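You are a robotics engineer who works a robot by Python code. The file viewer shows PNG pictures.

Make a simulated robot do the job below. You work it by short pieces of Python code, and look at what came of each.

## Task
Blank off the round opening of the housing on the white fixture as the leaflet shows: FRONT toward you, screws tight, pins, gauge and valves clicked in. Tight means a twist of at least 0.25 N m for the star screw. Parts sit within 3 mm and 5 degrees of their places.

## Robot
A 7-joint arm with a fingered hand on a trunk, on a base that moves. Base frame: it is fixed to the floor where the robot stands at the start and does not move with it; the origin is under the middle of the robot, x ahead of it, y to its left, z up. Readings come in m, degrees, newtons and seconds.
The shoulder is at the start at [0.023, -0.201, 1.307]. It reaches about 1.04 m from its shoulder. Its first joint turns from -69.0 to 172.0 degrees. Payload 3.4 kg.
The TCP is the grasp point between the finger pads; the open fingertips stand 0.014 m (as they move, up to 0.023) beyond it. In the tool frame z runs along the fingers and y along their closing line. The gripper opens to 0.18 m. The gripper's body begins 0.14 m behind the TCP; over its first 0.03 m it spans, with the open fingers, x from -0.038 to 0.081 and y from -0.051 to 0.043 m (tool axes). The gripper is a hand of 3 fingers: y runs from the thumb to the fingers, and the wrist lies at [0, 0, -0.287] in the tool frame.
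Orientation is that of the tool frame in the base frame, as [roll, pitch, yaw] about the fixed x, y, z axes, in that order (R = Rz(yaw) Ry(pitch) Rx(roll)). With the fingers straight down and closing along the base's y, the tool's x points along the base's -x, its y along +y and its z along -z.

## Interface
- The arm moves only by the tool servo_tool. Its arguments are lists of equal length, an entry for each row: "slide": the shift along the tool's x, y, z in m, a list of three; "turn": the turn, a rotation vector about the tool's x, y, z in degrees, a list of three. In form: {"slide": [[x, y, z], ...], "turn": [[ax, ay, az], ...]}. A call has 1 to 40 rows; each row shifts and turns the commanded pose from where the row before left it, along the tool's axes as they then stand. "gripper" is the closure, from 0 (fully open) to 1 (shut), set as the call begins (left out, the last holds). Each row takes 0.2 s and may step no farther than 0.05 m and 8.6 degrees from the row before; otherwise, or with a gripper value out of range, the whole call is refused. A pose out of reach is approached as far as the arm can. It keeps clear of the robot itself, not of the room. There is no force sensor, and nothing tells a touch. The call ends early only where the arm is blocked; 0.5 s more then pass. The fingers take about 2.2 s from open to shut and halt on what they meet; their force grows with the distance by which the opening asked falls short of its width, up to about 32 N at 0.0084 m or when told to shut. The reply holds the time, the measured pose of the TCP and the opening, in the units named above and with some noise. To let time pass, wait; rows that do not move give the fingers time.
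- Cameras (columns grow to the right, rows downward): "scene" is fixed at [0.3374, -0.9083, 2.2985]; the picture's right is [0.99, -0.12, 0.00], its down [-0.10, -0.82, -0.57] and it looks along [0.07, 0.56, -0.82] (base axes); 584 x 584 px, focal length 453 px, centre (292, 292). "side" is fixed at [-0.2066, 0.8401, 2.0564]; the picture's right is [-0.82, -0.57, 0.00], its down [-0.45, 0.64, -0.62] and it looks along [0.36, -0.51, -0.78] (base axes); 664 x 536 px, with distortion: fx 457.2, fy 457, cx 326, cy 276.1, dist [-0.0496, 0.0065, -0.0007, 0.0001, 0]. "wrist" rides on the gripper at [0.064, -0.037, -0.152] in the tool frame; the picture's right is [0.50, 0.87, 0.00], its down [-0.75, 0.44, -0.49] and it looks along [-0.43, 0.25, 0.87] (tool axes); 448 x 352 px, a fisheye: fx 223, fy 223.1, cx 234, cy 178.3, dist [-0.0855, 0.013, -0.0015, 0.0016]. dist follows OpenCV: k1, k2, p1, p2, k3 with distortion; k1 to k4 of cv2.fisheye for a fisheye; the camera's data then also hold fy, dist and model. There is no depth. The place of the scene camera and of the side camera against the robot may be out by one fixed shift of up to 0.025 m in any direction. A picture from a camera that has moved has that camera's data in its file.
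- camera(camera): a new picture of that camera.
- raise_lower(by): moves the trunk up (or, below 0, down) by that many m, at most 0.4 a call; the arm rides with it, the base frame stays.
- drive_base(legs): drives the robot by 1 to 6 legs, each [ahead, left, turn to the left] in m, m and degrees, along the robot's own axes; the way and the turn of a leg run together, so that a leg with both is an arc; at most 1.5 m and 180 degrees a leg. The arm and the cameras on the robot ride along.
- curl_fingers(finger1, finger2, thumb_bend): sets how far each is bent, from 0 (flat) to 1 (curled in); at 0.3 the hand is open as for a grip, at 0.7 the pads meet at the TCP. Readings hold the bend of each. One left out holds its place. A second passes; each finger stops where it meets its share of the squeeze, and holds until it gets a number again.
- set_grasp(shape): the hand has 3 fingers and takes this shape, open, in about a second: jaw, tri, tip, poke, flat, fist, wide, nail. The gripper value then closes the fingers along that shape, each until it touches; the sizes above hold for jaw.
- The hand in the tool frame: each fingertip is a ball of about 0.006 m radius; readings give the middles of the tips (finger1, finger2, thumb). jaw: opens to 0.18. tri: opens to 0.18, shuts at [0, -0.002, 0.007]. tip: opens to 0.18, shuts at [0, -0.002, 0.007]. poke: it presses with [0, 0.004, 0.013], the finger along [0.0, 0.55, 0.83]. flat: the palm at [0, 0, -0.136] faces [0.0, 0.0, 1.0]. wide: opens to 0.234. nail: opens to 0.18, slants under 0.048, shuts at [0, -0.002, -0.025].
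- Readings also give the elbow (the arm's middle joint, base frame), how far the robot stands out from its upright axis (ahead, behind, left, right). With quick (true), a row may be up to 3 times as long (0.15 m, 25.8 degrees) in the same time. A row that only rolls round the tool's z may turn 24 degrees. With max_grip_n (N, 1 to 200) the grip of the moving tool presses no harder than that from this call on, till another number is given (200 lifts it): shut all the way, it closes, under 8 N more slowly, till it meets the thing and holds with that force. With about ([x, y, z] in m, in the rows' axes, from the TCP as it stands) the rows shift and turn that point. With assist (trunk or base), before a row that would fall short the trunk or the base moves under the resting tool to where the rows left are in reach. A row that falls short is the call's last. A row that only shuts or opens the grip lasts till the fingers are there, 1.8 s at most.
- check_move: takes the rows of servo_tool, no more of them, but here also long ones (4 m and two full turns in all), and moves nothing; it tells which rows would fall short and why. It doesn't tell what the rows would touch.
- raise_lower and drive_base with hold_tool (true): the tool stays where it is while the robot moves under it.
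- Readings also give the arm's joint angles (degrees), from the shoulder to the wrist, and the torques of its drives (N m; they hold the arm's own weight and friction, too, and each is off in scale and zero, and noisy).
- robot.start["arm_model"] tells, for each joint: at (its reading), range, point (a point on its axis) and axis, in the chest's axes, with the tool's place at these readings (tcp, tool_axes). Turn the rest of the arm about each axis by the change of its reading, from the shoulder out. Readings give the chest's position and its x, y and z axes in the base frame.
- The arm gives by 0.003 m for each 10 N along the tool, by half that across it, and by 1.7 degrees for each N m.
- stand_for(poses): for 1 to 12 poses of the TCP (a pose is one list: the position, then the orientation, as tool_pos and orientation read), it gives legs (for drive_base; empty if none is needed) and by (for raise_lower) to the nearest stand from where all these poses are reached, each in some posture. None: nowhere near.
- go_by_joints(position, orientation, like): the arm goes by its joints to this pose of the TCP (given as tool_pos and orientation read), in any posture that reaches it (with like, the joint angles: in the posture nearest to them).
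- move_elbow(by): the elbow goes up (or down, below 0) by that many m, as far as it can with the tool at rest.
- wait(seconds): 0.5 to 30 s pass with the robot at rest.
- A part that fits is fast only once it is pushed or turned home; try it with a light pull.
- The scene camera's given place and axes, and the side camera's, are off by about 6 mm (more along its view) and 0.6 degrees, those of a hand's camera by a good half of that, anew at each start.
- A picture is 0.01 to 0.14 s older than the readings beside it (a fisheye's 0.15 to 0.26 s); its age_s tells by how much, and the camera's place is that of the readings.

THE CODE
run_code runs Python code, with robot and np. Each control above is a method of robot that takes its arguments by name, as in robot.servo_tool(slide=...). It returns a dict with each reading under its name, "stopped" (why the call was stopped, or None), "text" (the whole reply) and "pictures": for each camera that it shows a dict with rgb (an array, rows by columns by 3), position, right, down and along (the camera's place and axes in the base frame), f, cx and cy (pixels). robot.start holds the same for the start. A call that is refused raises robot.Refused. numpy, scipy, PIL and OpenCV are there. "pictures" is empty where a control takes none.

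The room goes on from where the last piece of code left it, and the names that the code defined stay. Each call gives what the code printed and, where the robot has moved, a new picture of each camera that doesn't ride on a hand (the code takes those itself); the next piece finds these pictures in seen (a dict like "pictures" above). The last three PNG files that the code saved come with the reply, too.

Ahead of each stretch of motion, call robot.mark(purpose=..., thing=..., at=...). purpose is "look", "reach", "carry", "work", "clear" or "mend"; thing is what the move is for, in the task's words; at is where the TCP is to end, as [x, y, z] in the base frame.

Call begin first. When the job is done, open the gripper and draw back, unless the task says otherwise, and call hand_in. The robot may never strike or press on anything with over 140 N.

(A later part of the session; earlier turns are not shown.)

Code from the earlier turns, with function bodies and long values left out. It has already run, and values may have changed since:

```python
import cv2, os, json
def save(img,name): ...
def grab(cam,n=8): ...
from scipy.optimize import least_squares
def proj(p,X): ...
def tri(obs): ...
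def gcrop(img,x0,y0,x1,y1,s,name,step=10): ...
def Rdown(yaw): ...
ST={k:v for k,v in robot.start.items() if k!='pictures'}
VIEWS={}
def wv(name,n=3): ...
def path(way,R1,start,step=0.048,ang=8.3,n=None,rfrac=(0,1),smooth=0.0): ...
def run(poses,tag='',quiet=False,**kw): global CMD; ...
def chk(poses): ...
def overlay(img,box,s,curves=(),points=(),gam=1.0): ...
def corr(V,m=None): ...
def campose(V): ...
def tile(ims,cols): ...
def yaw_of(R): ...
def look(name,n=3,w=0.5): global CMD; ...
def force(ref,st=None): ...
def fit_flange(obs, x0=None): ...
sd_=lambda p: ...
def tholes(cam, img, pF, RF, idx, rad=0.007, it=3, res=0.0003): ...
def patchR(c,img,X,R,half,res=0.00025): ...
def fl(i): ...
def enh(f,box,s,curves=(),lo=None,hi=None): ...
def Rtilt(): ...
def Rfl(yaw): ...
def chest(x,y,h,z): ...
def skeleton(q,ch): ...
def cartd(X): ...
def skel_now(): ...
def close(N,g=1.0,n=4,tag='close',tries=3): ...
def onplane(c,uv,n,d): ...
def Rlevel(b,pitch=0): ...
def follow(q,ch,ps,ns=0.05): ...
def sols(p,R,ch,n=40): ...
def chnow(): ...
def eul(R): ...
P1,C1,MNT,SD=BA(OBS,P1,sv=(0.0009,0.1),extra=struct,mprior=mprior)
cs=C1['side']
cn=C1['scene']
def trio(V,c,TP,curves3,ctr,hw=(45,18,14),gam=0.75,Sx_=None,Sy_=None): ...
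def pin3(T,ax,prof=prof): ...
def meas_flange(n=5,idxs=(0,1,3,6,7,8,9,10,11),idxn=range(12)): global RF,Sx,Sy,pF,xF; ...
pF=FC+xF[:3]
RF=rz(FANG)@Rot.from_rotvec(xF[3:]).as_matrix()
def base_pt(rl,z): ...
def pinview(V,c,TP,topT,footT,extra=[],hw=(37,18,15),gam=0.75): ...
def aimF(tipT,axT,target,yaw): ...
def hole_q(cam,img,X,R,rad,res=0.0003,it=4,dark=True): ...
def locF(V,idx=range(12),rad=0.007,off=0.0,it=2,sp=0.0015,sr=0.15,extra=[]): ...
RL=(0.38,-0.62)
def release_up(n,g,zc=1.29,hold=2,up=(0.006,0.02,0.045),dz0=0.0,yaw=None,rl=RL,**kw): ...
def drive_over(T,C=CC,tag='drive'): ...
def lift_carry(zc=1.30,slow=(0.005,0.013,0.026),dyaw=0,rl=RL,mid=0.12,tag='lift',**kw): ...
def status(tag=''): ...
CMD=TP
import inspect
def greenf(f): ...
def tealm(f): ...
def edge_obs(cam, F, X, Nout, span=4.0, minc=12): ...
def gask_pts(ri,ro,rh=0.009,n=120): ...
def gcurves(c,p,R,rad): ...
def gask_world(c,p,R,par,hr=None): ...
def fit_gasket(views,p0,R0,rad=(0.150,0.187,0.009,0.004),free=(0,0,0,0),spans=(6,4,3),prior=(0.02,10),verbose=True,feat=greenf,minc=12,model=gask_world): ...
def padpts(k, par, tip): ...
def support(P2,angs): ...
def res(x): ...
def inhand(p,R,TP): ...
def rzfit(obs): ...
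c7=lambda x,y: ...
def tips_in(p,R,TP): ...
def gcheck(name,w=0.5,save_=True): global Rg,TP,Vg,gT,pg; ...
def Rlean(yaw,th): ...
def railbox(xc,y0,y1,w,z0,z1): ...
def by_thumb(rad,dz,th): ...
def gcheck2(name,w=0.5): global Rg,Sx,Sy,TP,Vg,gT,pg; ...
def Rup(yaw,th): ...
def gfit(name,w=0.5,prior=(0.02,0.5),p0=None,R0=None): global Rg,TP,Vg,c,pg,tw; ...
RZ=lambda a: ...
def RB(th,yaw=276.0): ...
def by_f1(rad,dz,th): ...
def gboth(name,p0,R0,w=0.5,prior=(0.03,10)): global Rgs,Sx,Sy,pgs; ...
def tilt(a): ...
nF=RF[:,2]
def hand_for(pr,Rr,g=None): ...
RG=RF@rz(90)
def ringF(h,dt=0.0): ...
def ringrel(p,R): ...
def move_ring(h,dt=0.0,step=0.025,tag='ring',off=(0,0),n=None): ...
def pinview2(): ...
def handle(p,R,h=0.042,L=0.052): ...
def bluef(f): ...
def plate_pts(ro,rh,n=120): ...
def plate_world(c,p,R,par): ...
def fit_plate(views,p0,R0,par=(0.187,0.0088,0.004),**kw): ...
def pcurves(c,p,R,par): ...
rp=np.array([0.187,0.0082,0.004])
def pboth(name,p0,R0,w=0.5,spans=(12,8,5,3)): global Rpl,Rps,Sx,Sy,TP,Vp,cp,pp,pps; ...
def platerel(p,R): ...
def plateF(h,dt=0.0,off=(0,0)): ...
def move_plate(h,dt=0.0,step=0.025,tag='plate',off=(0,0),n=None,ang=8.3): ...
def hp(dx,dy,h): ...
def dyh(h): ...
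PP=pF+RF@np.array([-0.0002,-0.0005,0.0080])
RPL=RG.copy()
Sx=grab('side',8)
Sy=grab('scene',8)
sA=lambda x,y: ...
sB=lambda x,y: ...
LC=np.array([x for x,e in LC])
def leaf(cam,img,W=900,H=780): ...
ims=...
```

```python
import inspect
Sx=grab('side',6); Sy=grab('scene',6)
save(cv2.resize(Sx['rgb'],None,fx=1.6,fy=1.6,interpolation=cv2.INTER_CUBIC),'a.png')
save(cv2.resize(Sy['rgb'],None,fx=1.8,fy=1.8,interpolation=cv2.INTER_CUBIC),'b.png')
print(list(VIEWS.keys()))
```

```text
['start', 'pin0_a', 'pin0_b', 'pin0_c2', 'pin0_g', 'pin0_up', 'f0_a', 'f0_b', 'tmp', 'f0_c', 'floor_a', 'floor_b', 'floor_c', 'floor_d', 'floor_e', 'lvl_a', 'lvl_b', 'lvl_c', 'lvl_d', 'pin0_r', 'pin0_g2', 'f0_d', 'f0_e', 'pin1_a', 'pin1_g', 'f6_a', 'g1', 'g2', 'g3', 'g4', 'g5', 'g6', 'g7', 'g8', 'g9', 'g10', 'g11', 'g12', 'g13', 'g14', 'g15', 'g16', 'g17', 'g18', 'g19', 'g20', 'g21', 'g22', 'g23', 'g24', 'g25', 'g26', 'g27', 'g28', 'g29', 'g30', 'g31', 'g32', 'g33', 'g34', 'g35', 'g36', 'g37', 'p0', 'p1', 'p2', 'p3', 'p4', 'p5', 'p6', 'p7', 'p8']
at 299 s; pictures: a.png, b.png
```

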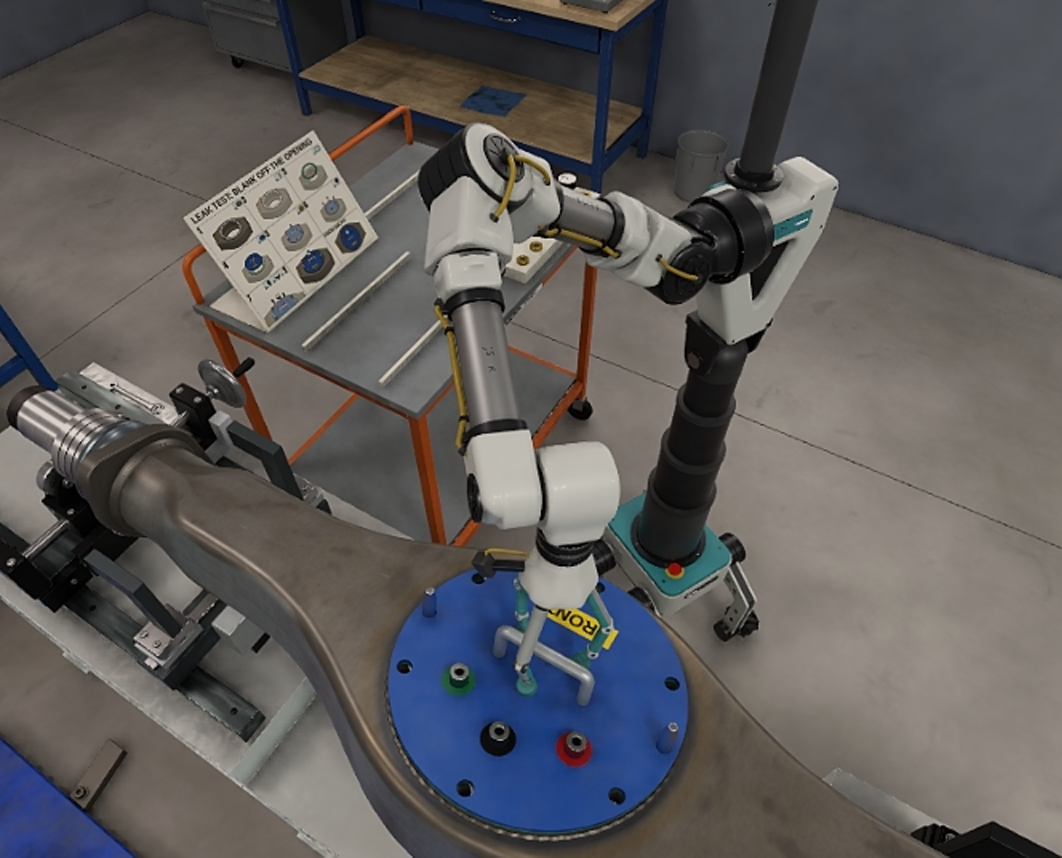

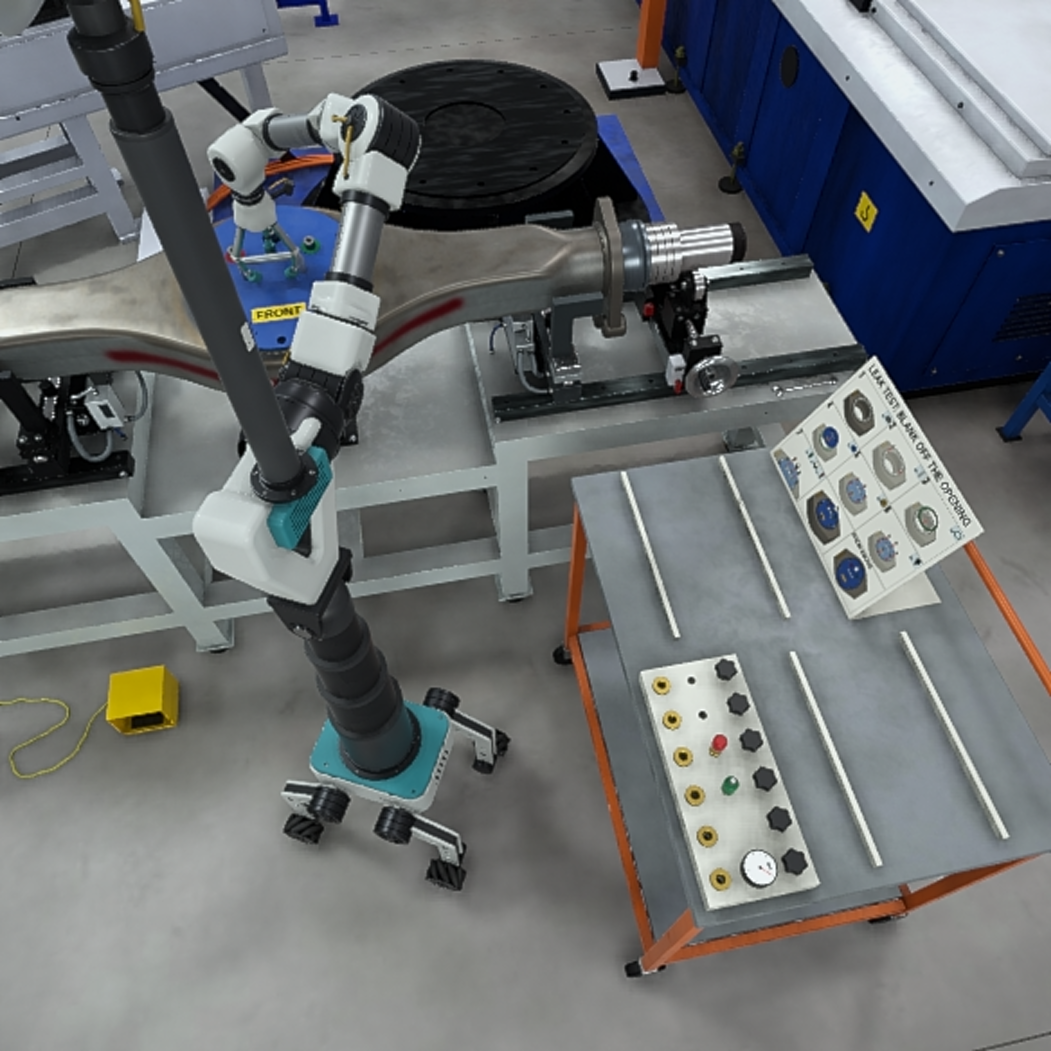

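```python
save(cv2.resize(VIEWS['pin1_a']['rgb'],None,fx=3,fy=3,interpolation=cv2.INTER_CUBIC),'a.png')
save(cv2.resize(VIEWS['pin0_r']['rgb'],None,fx=3,fy=3,interpolation=cv2.INTER_CUBIC),'b.png')
save(cv2.resize(VIEWS['pin0_a']['rgb'],None,fx=3,fy=3,interpolation=cv2.INTER_CUBIC),'c.png')
for k in ['pin1_a','pin0_r','pin0_a']: print(k,campose(VIEWS[k])[0],yaw_of(campose(VIEWS[k])[1]),VIEWS[k]['st']['robot x, y, heading'],VIEWS[k]['st']['joint angles'])
```

```text
pin1_a [ 0.7052 -0.4152  1.0172] -128.70935943024108 [0.0449, -0.1185, 31.3] [-27.0, 116.7, -17.5, 85.2, -54.2, 50.2, 54.3]
pin0_r [ 0.6358 -0.3451  1.0494] -105.94018926625053 [-0.1233, -0.1997, 60.0] [12.1, 117.8, -62.9, 82.5, -47.4, 52.0, 34.5]
pin0_a [ 0.6955 -0.3498  1.3588] -149.46063351834738 [0.104, -0.0366, 30.4] [13.8, 126.3, -18.1, 86.5, -55.2, 91.0, 76.5]
at 299 s; pictures: a.png, b.png, c.png
```

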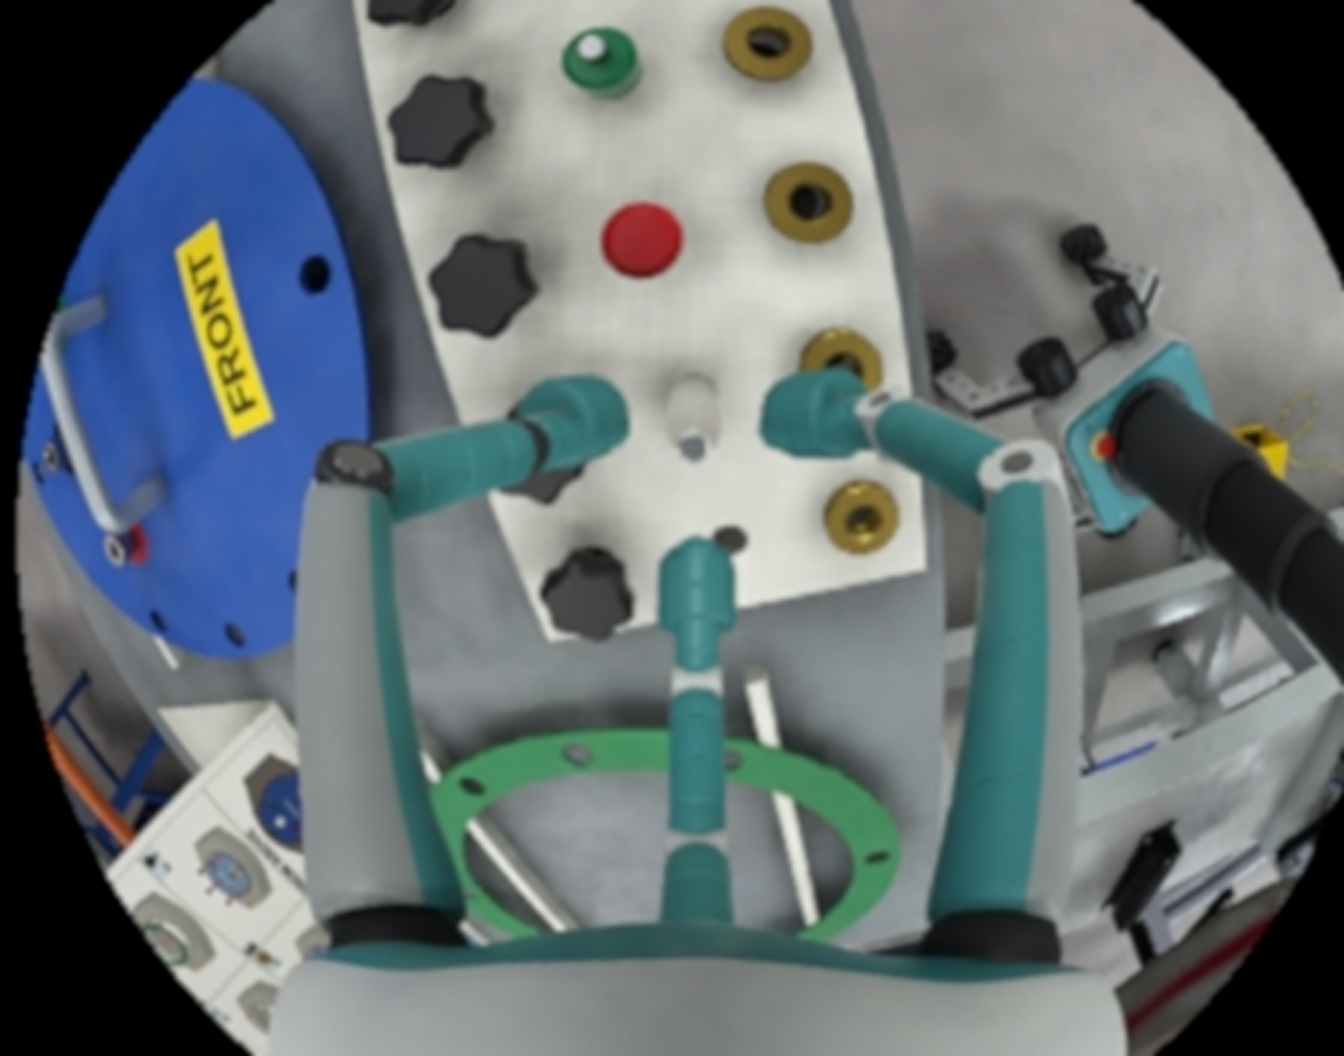

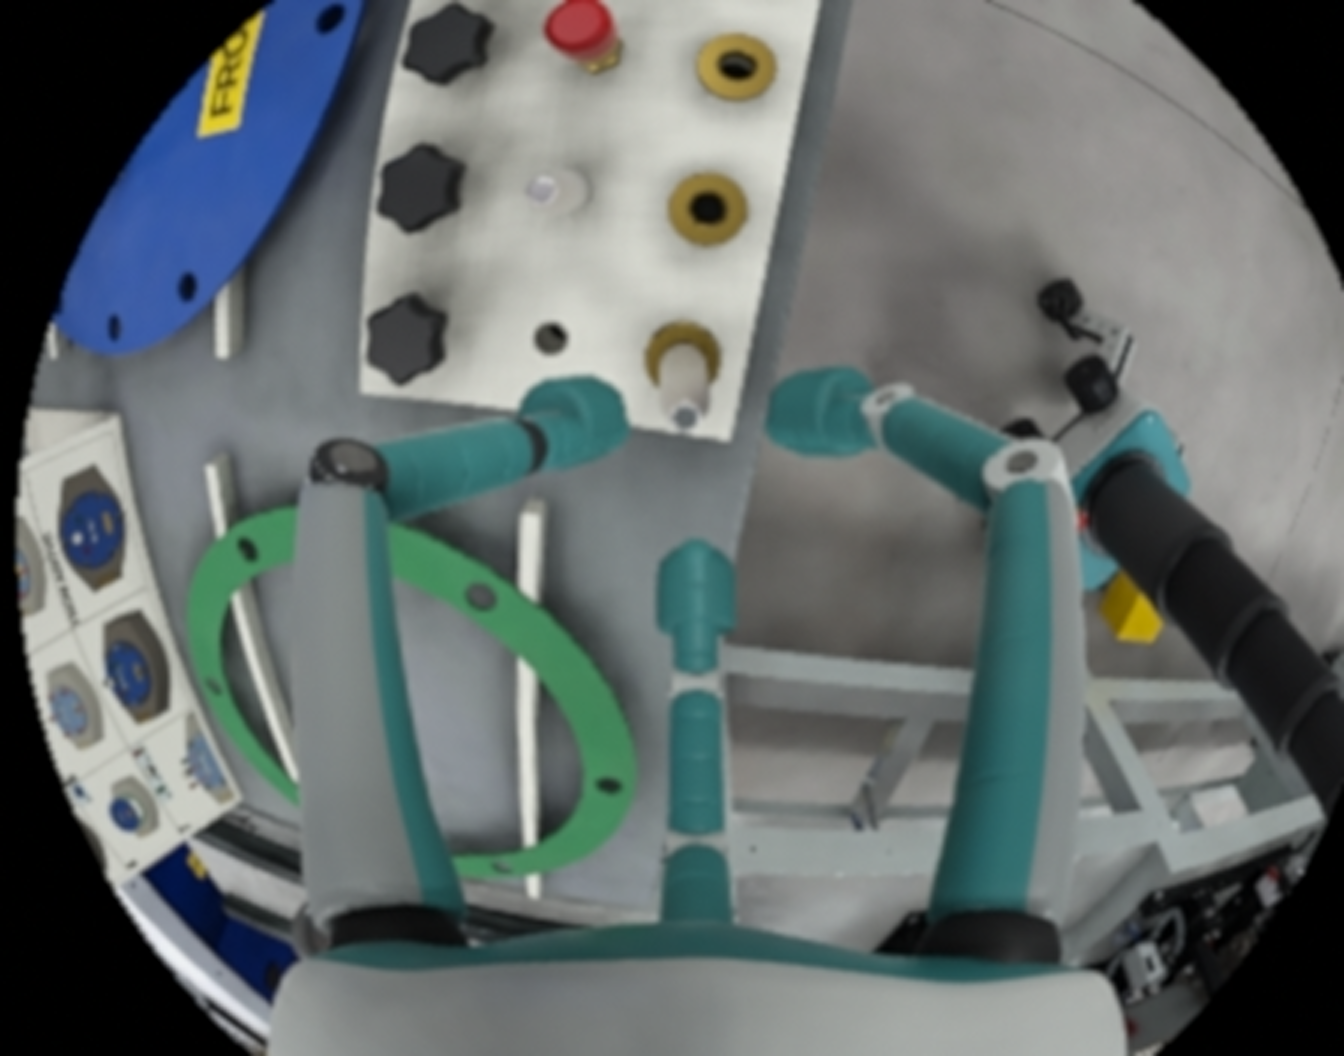

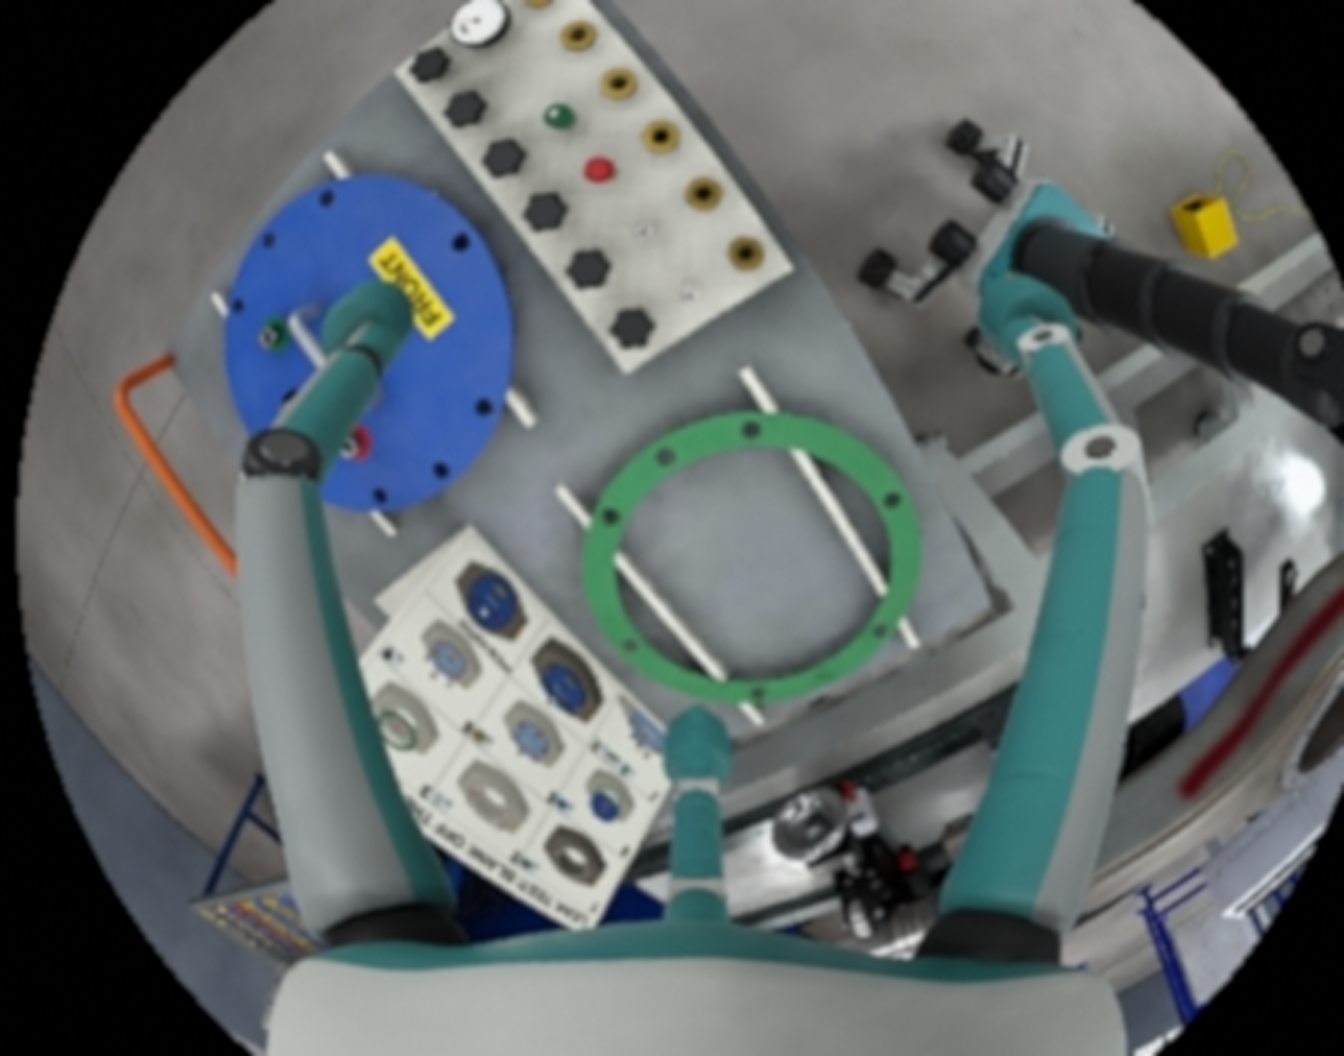

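```python
ims=[]
for k in ['pin1_a','pin1_g','pin0_g2','pin0_g','pin0_c2','lvl_d']:
    V=VIEWS[k]; c=corr(V); row=[]
    for w in ['w1','w2','w3','w4']:
        u=proj(c,P1[w][None])[0]
        x0=int(round(u[0]))-22; y0=int(round(u[1]))-22
        pad=cv2.copyMakeBorder(V['rgb'],100,100,100,100,cv2.BORDER_CONSTANT)
        if -90<x0<480 and -90<y0<390: im=cv2.resize(pad[y0+100:y0+144,x0+100:x0+144],None,fx=7,fy=7,interpolation=cv2.INTER_CUBIC)
        else: im=np.zeros((308,308,3),np.uint8)
        d=c['position']-P1[w]; cv2.putText(im,f"{k} {w} {np.degrees(np.arctan2(np.hypot(d[0],d[1]),d[2])):.0f}deg {np.linalg.norm(d)*1000:.0f}",(3,14),0,0.45,(255,0,0),1)
        row.append(im)
    ims.append(np.hstack(row))
save(np.vstack(ims[:3]),'a.png'); save(np.vstack(ims[3:]),'b.png')
```

```text
at 299 s; pictures: a.png, b.png
```

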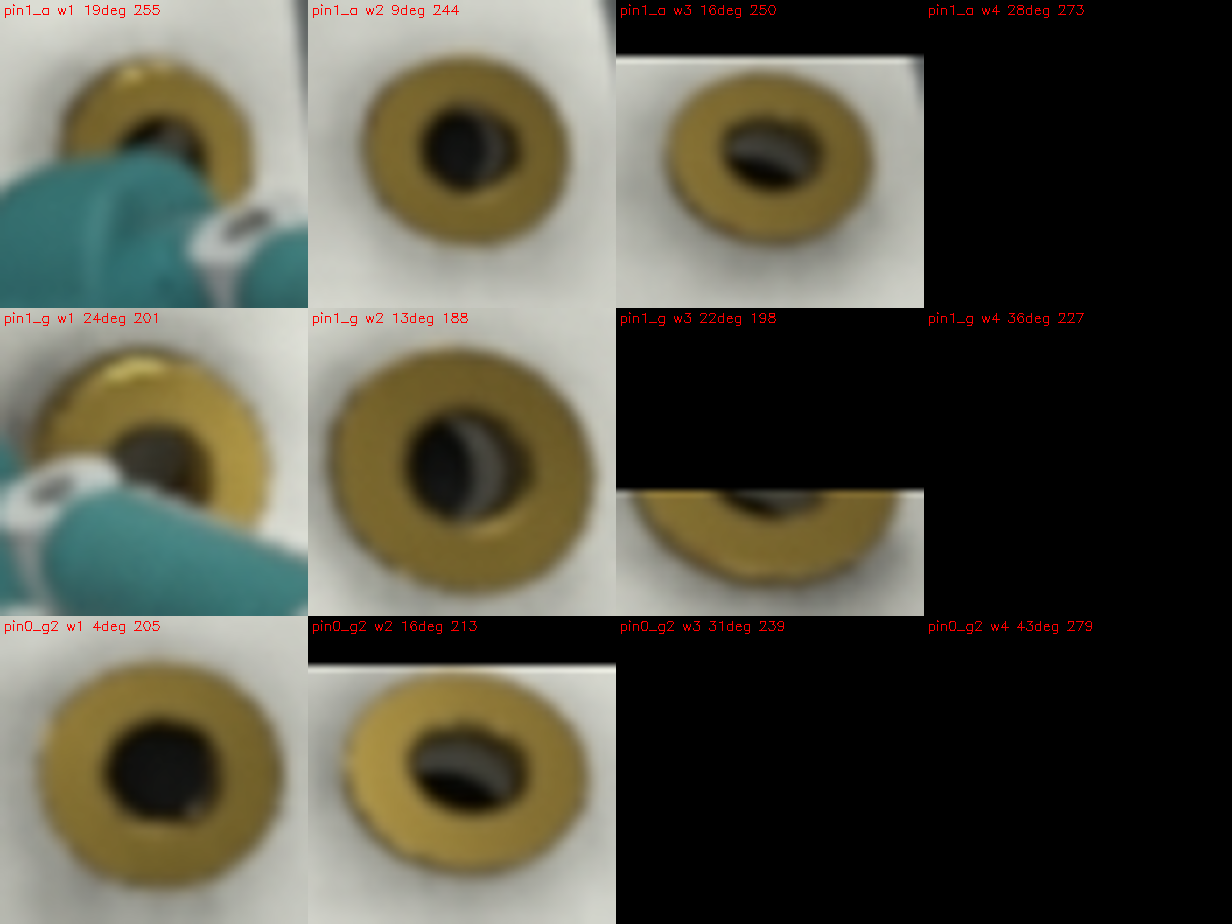

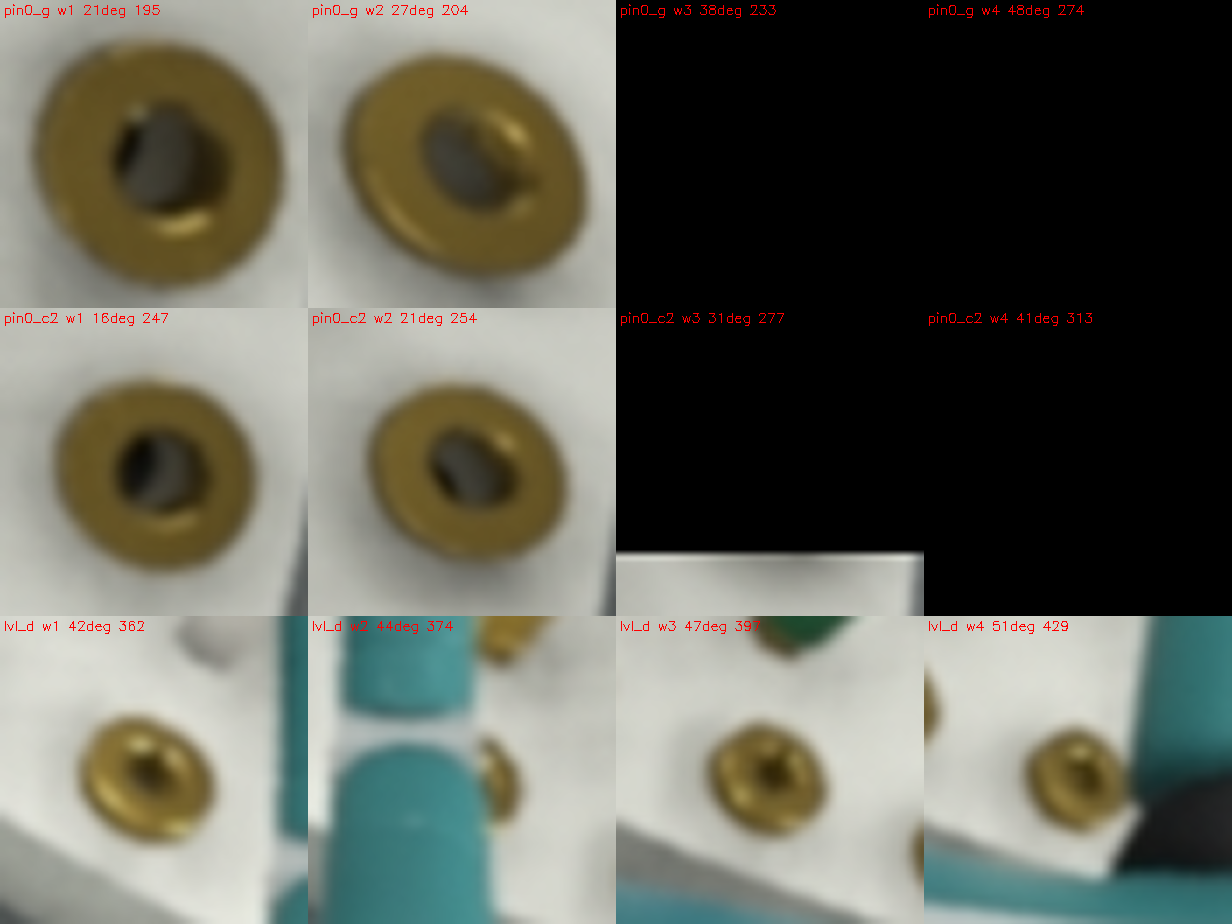

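```python
def brassf(f):
    f=f.astype(np.float32); return np.minimum(f[...,0],f[...,1]*1.25)-f[...,2]-0.0*f[...,1]
def brassn(f):
    f=f.astype(np.float32); return 100*(np.minimum(f[...,0],f[...,1]*1.25)-f[...,2])/(f.mean(2)+40)
TW=np.linspace(0,2*np.pi,48,endpoint=False); DW=np.c_[np.cos(TW),np.sin(TW),0*TW]
def washer_world(c,p,R,par):
    # p: centre of the top face; par: outer radius, thickness
    Nw=DW@R.T; Xw=p+Nw*par[0]; vis=((c['position']-Xw)*Nw).sum(1)>0
    return Xw-np.outer(vis,R[:,2])*par[1],Nw
def silh(c,p,R,par): 
    X,_=washer_world(c,p,R,par); u=proj(c,X); return np.vstack([u,u[:1]])
# per-view fit: position (2), radius, thickness with the top z fixed
for k in ['pin1_a','pin1_g','pin0_g2','pin0_g','pin0_c2','lvl_d','lvl_c','lvl_b','lvl_a','pin0_r','pin0_b']:
    V=VIEWS[k]; c=corr(V); F=brassf(V['f32'])
    for w in ['w1','w2','w3','w4']:
        x=np.r_[P1[w][:2],0.016,0.006]; ok=True
        d=c['position']-P1[w]; ang=np.degrees(np.arctan2(np.hypot(d[0],d[1]),d[2]))
        for sp in (5,3,2.5):
            edge_obs.n=np.array([0,0,1.])
            o=edge_obs(c,F,*washer_world(c,np.r_[x[:2],0.939],np.eye(3),x[2:]),span=sp,minc=20)
            if len(o)<30: ok=False;break
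            ii=[a[0] for a in o]; U=np.array([a[1] for a in o]); Nn=np.array([a[2] for a in o])
            s=least_squares(lambda y:((proj(c,washer_world(c,np.r_[y[:2],0.939],np.eye(3),y[2:])[0][ii])-U)*Nn).sum(1),x,loss='soft_l1',f_scale=0.3,x_scale=0.001); x=s.x
        if ok and ang>20: print(k,w,f'ang {ang:.0f} dist {np.linalg.norm(d)*1000:.0f} n {len(o)}',(x*1000).round(1),np.std(s.fun).round(2))
```

```text
pin0_g w1 ang 21 dist 195 n 48 [ 647.9 -416.4   15.5    5.7] 0.07
pin0_g w2 ang 27 dist 204 n 48 [ 652.7 -482.8   15.4    5.8] 0.09
pin0_c2 w2 ang 21 dist 254 n 48 [ 653.  -482.1   15.2    5.1] 0.07
lvl_d w1 ang 42 dist 362 n 48 [ 648.7 -416.2   15.     5.8] 0.11
lvl_d w3 ang 47 dist 397 n 48 [ 657.9 -548.5   14.7    5.9] 0.07
lvl_d w4 ang 51 dist 429 n 48 [ 663.  -615.5   14.5    7.1] 0.1
lvl_c w1 ang 58 dist 209 n 48 [ 650.9 -417.    15.9    6.4] 0.27
lvl_c w4 ang 70 dist 321 n 48 [ 666.8 -621.4   14.8    7.8] 0.12
lvl_b w1 ang 56 dist 209 n 48 [ 649.1 -416.2   15.7    6. ] 0.23
lvl_b w4 ang 69 dist 322 n 48 [ 665.2 -619.    14.6    7.8] 0.14
lvl_a w1 ang 40 dist 323 n 48 [ 649.5 -416.8   15.1    5. ] 0.08
lvl_a w3 ang 47 dist 361 n 48 [ 658.3 -549.4   15.     7.3] 0.24
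at 299 s; pictures: none, as the robot has not moved
```

```python
ims=[]
for k in ['lvl_b','lvl_c']:
    V=VIEWS[k]; c=corr(V); row=[]
    for w in ['w1','w2','w3']:
        u=proj(c,P1[w][None])[0]
        x0=int(round(u[0]))-24; y0=int(round(u[1]))-24
        pad=cv2.copyMakeBorder(V['rgb'],100,100,100,100,cv2.BORDER_CONSTANT)
        im=cv2.resize(pad[y0+100:y0+148,x0+100:x0+148],None,fx=9,fy=9,interpolation=cv2.INTER_CUBIC)
        d=c['position']-P1[w]; cv2.putText(im,f"{k} {w} {np.degrees(np.arctan2(np.hypot(d[0],d[1]),d[2])):.0f}deg {np.linalg.norm(d)*1000:.0f}",(3,14),0,0.45,(255,0,0),1)
        row.append(im)
    ims.append(np.hstack(row))
save(np.vstack(ims),'a.png')
# leaflet again from the best views
save(cv2.resize(VIEWS['lvl_b']['rgb'],None,fx=3,fy=3,interpolation=cv2.INTER_CUBIC),'b.png')
```

```text
at 299 s; pictures: a.png, b.png
```

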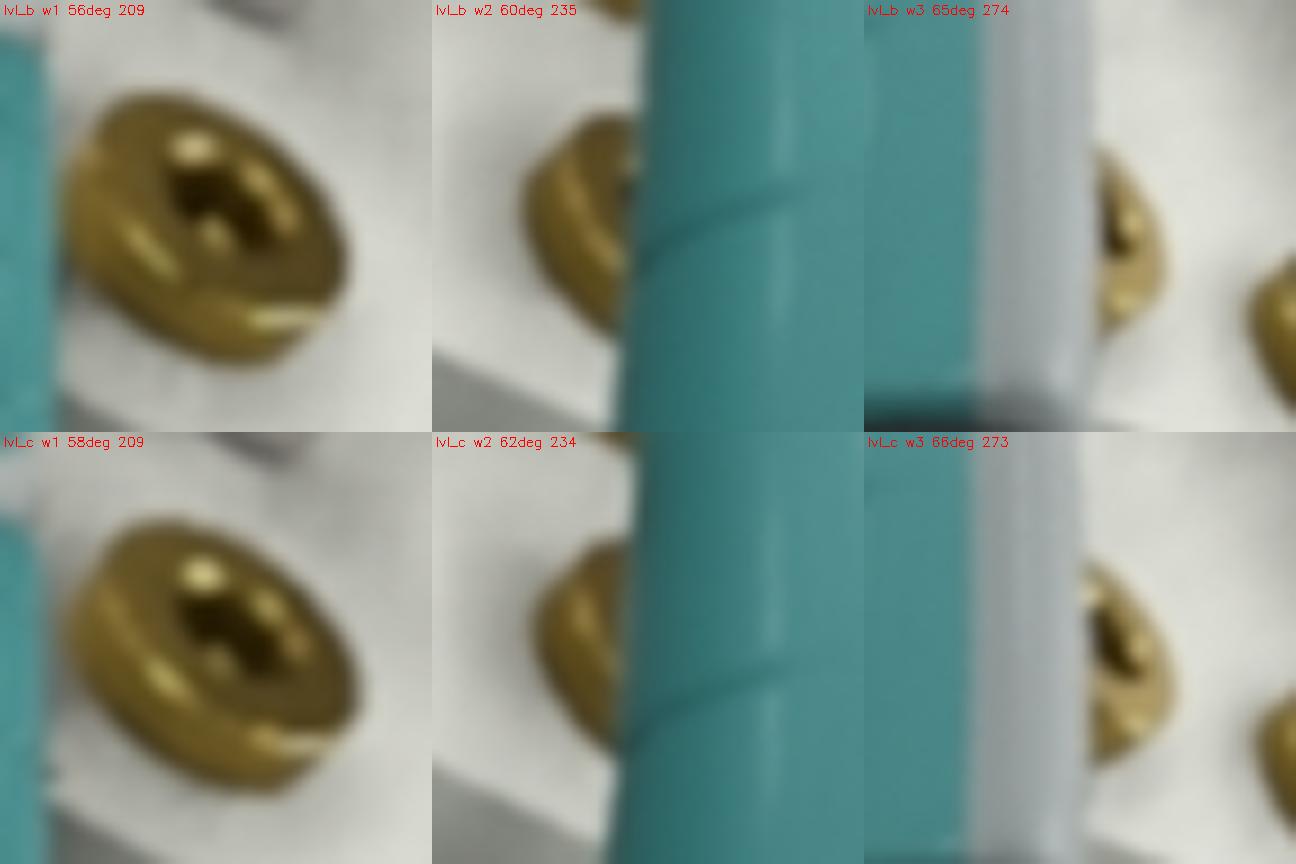

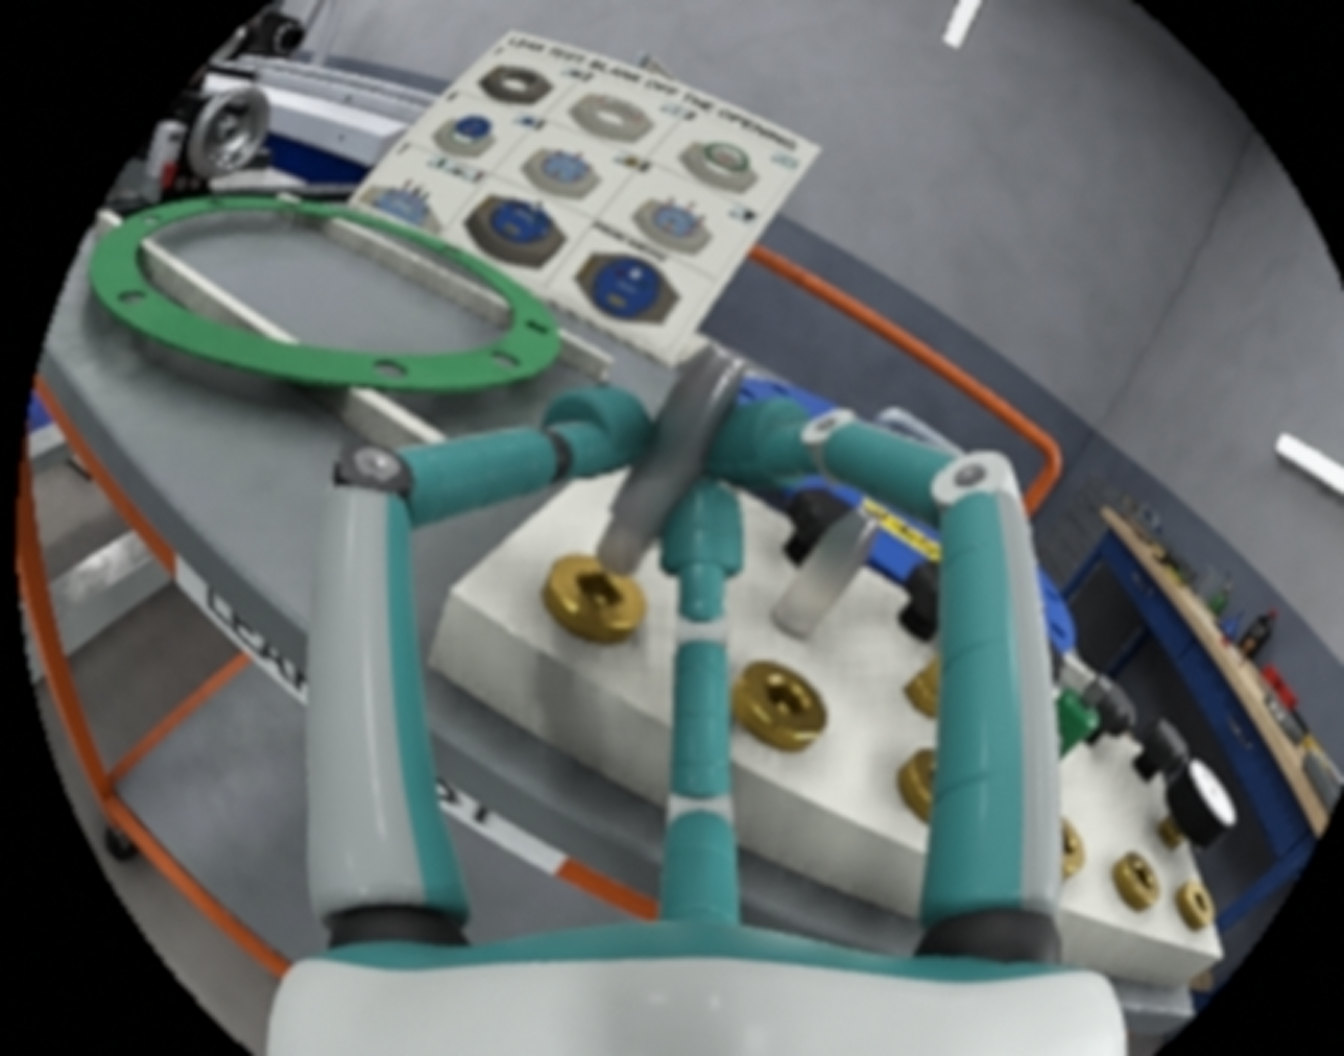

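```python
ZT=0.932
p,R=CMD
ps=[(p+nF*d,R) for d in (0.012,0.035,0.06)]
ps+=path([base_pt(RL,1.30)],Rdown(334),ps[-1])
print(chk(ps)[:300])
robot.mark(purpose='clear',thing='blue plate',at=list(ps[-1][0]))
run(ps,'clear')
T=P1['w0']
robot.mark(purpose='reach',thing='washer',at=[T[0],T[1],ZT+0.0133])
drive_over(T)
ps=path([[T[0],T[1],1.08],[T[0],T[1],0.995]],Rdown(214),CMD,smooth=0.05,rfrac=(0,0.8))
print(chk(ps)[:300])
```

```text
every row is in reach
fingertips at the last pose, as now bent (base frame): [[-0.023, 0.498, 1.295], [-0.076, 0.523, 1.295], [-0.028, 0.556, 1.294]]
[clear] t=300.8 stop=None pos=[-0.0424, 0.5258, 1.3015] ori=[179.9, -0.1, -26.0] w=0.0529 base=[0.0632, -0.1921, 156.8]
    q=[0.2, 134.1, -28.2, 80.0, -40.7, 77.6, 65.5] tau=[7.23, 17.26, 4.73, -5.54, 0.47, 0.18, 0.25] chestz=1.3876
    tips=[[0.0288, 0.017, 0.0073], [-0.0293, 0.017, 0.0069], [0.0005, -0.033, 0.0079]] bend=[0.58, 0.58, 0.58]
[drive] t=306.3 stop=None pos=[0.6495, -0.3581, 1.3021] ori=[-179.9, -0.1, -146.4] w=0.0529 base=[-0.0268, -0.0879, 36.2]
    q=[0.1, 134.1, -28.1, 79.9, -40.7, 77.6, 65.5] tau=[7.35, 17.57, 4.56, -5.29, 0.4, 0.12, 0.19] chestz=1.3878
    tips=[[0.0288, 0.017, 0.0073], [-0.0293, 0.017, 0.0069], [0.0005, -0.033, 0.0079]] bend=[0.58, 0.58, 0.58]
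every row is in reach
fingertips at the last pose, as now bent (base frame): [[0.61, -0.352, 0.987], [0.658, -0.32, 0.987], [0.662, -0.377, 0.986]]
at 306 s; pictures: scene, side
```

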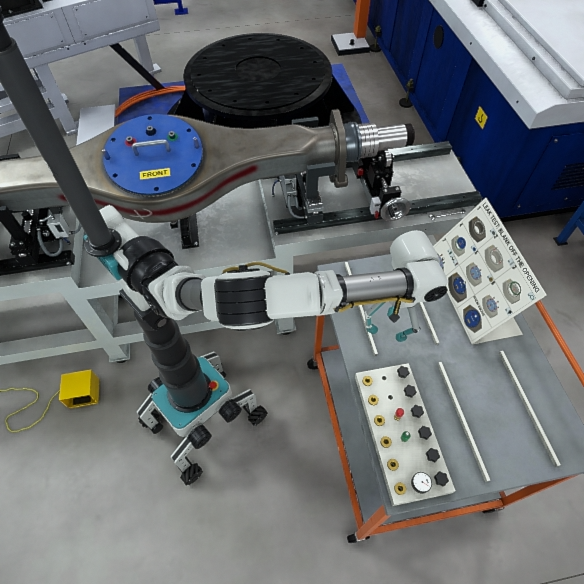

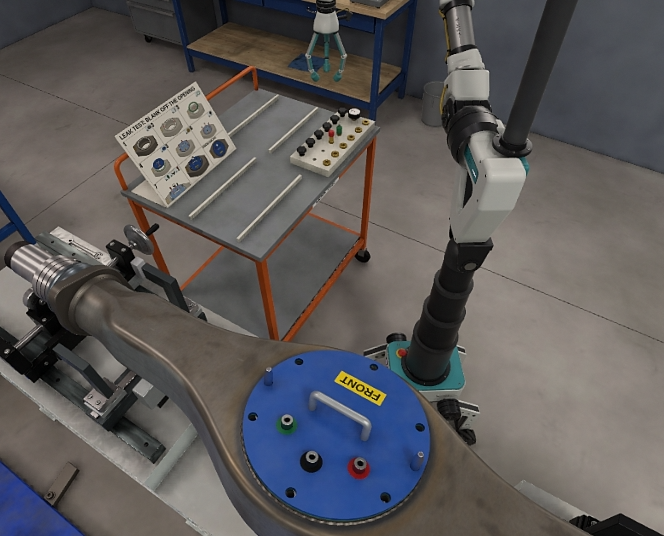

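```python
S_plate=grab('side',8); N_plate=grab('scene',8)
pps,Rps,_=fit_plate([(cs,S_plate['f32']),(cn,N_plate['f32'])],PP,RPL,par=rp,spans=(3,3,3)); platerel(pps,Rps)
run(ps,'down',gripper=0.72)
V=look('w0_a'); c=corr(V)
def wfit(c,img,m0,R=np.eye(3),free=(1,1,0,0,0),par=(0.0157,0.006),spans=(7,4,2.5),verbose=True,minc=20,feat=brassf):
    # m0: centre of the washer's body; free: x,y,z (washer axes), radius, thickness
    F=feat(img); x=np.r_[0,0,0,par]; x0=x.copy(); sg=np.where(np.array(free)>0,0.02,1e-6)
    mk=lambda y:(m0+R@y[:3]+R[:,2]*y[4]/2,R,y[3:])
    for sp in spans:
        edge_obs.n=R[:,2]; o=edge_obs(c,F,*washer_world(c,*mk(x)),span=sp,minc=minc)
        if len(o)<14: return None
        ii=[a[0] for a in o]; U=np.array([a[1] for a in o]); Nn=np.array([a[2] for a in o])
        s=least_squares(lambda y:np.r_[(y-x0)/sg,((proj(c,washer_world(c,*mk(y))[0][ii])-U)*Nn).sum(1)/0.3],x,loss='soft_l1',x_scale=0.001); x=s.x
    if verbose: print('washer',(m0+R@x[:3]).round(4),'d',(x[:3]*1000).round(2),'par',(x[3:]*1000).round(2),'n',len(o),'med px',round(float(np.median(np.abs(s.fun[5:]))*0.3),2))
    return m0+R@x[:3],silh(c,*mk(x)),len(o)
WM={k:np.r_[P1[k][:2],ZT+0.004] for k in ['w0','w1','w2','w3','w4','w5']}
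cur=[]
for k in ['w0','w1','w2']:
    f=wfit(c,V['f32'],WM[k],free=(1,1,0,1,0))
    if f: cur.append(f[1])
print(CMD[0])
save(overlay(V['rgb'],(0,0,448,352),3,cur),'a.png')
```

```text
fit [-0.0258  0.5672  1.17  ] [ -0.14 -12.55  94.19] par [0.187  0.0082 0.004 ] n [202, 209] med px 0.22 sd [0.1  0.1  0.16] [0.06 0.07 0.05] [0. 0. 0.]
plate in flange frame [-0.1 -0.5  8.8] [-0.09 -0.19  0.01] holes [array([-0.1, -0.5,  9.4]), array([-0.2, -0.5,  8.2])]
[down] t=308.4 stop=None pos=[0.6429, -0.3505, 0.9944] ori=[-179.8, 0.0, -145.8] w=0.0492 base=[-0.0267, -0.0879, 36.2]
    q=[-24.4, 115.3, -23.7, 86.4, -54.2, 46.8, 74.5] tau=[10.4, 16.29, 4.14, -2.68, 0.15, 0.04, 0.26] chestz=1.3871
    tips=[[0.0265, 0.0155, 0.007], [-0.0274, 0.0152, 0.0066], [-0.0004, -0.0318, 0.0069]] bend=[0.59, 0.59, 0.59]
washer [ 0.6452 -0.3505  0.936 ] d [ 0.62  0.6  -0.  ] par [15.38  6.  ] n 48 med px 0.05
washer [ 0.6495 -0.4161  0.936 ] d [ 0.07  1.   -0.  ] par [15.55  6.  ] n 48 med px 0.07
washer [ 0.6542 -0.4827  0.936 ] d [ 0.06  0.06 -0.  ] par [15.39  6.  ] n 48 med px 0.09
[ 0.6429 -0.35    0.9944]
at 309 s; pictures: scene, side, a.png
```

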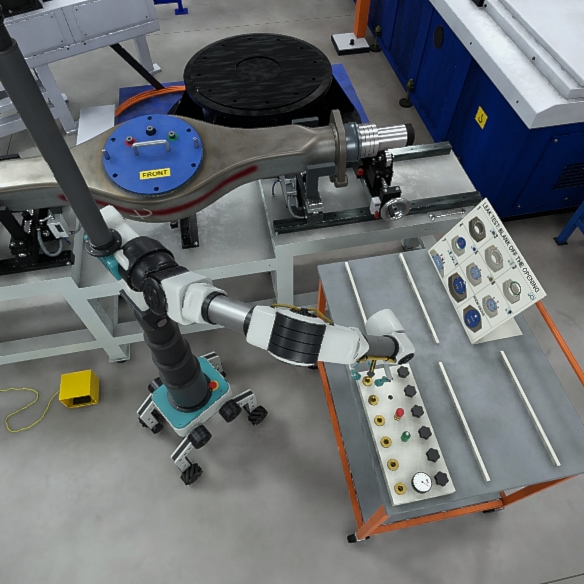

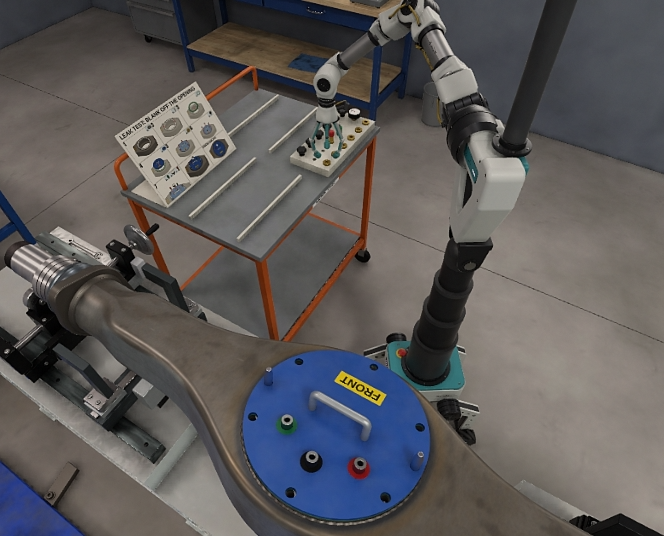

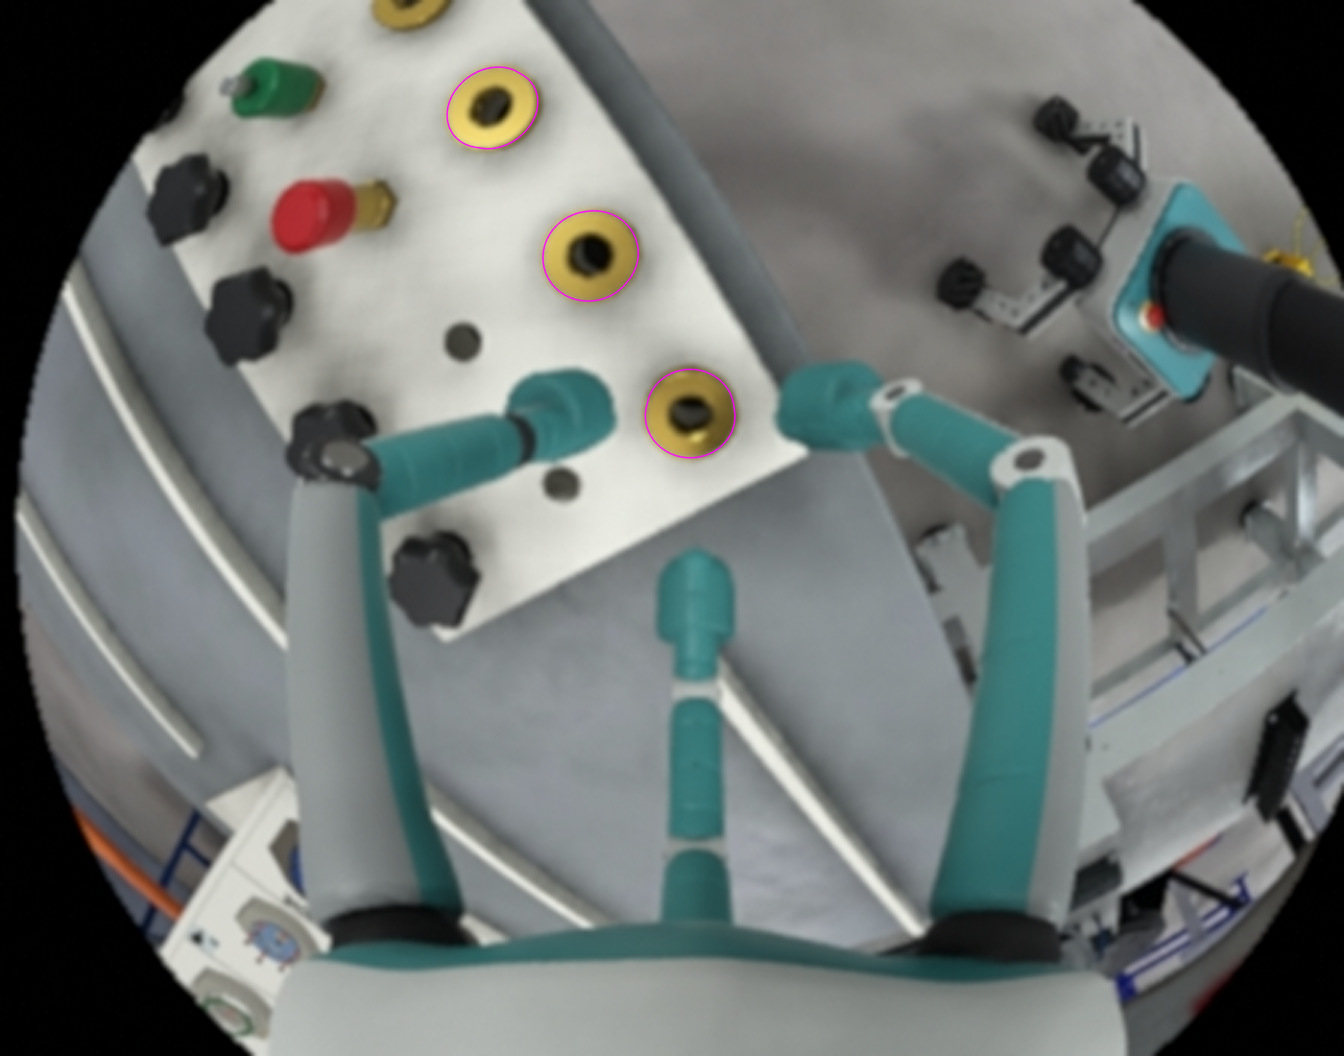

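```python
m=wfit(c,V['f32'],WM['w0'],free=(1,1,0,1,0),verbose=False)[0]
R=Rdown(214); tgt=np.r_[m[:2],ZT+0.0150]
ps=path([tgt+[0,0,0.02],tgt+[0,0,0.004]],R,CMD,step=0.02)+[(tgt+[0,0,0.001],R),(tgt,R)]
run(ps,'round washer',gripper=0.76)
REF=dict(ST)
V=look('w0_b'); c=corr(V); cur=[]
print(CMD[0],force(REF))
for k in ['w0','w1','w2']:
    f=wfit(c,V['f32'],WM[k],free=(1,1,0,1,0))
    if f: cur.append(f[1]); print('  in hand',((f[0]-CMD[0])@CMD[1]*1000).round(1))
save(overlay(V['rgb'],(120,0,360,240),5,cur),'a.png')
```

```text
[round washer] t=310.4 stop=None pos=[0.6453, -0.3503, 0.9474] ori=[-179.8, 0.0, -145.8] w=0.0423 base=[-0.0267, -0.0879, 36.2]
    q=[-35.3, 112.6, -16.3, 83.1, -54.9, 43.4, 74.3] tau=[10.32, 14.94, 3.83, -2.76, 0.13, 0.02, 0.19] chestz=1.3871
    tips=[[0.0245, 0.0145, 0.0069], [-0.0237, 0.0135, 0.0074], [-0.0005, -0.0284, 0.007]] bend=[0.6, 0.61, 0.61]
[ 0.6459 -0.3516  0.9462] [ 0.61  0.   -1.78  0.01  0.02  0.01]
washer [ 0.645  -0.3522  0.936 ] d [ 0.42 -1.04 -0.  ] par [15.54  6.  ] n 48 med px 0.06
  in hand [ 1.1  0.  10.2]
washer [ 0.6494 -0.4178  0.936 ] d [-0.03 -0.69 -0.  ] par [15.61  6.  ] n 48 med px 0.1
  in hand [ 34.4 -56.7  10.2]
washer [ 0.6542 -0.4842  0.936 ] d [ 0.02 -1.42 -0.  ] par [15.27  6.  ] n 48 med px 0.13
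  in hand [  67.7 -114.3   10.3]
at 311 s; pictures: scene, side, a.png
```

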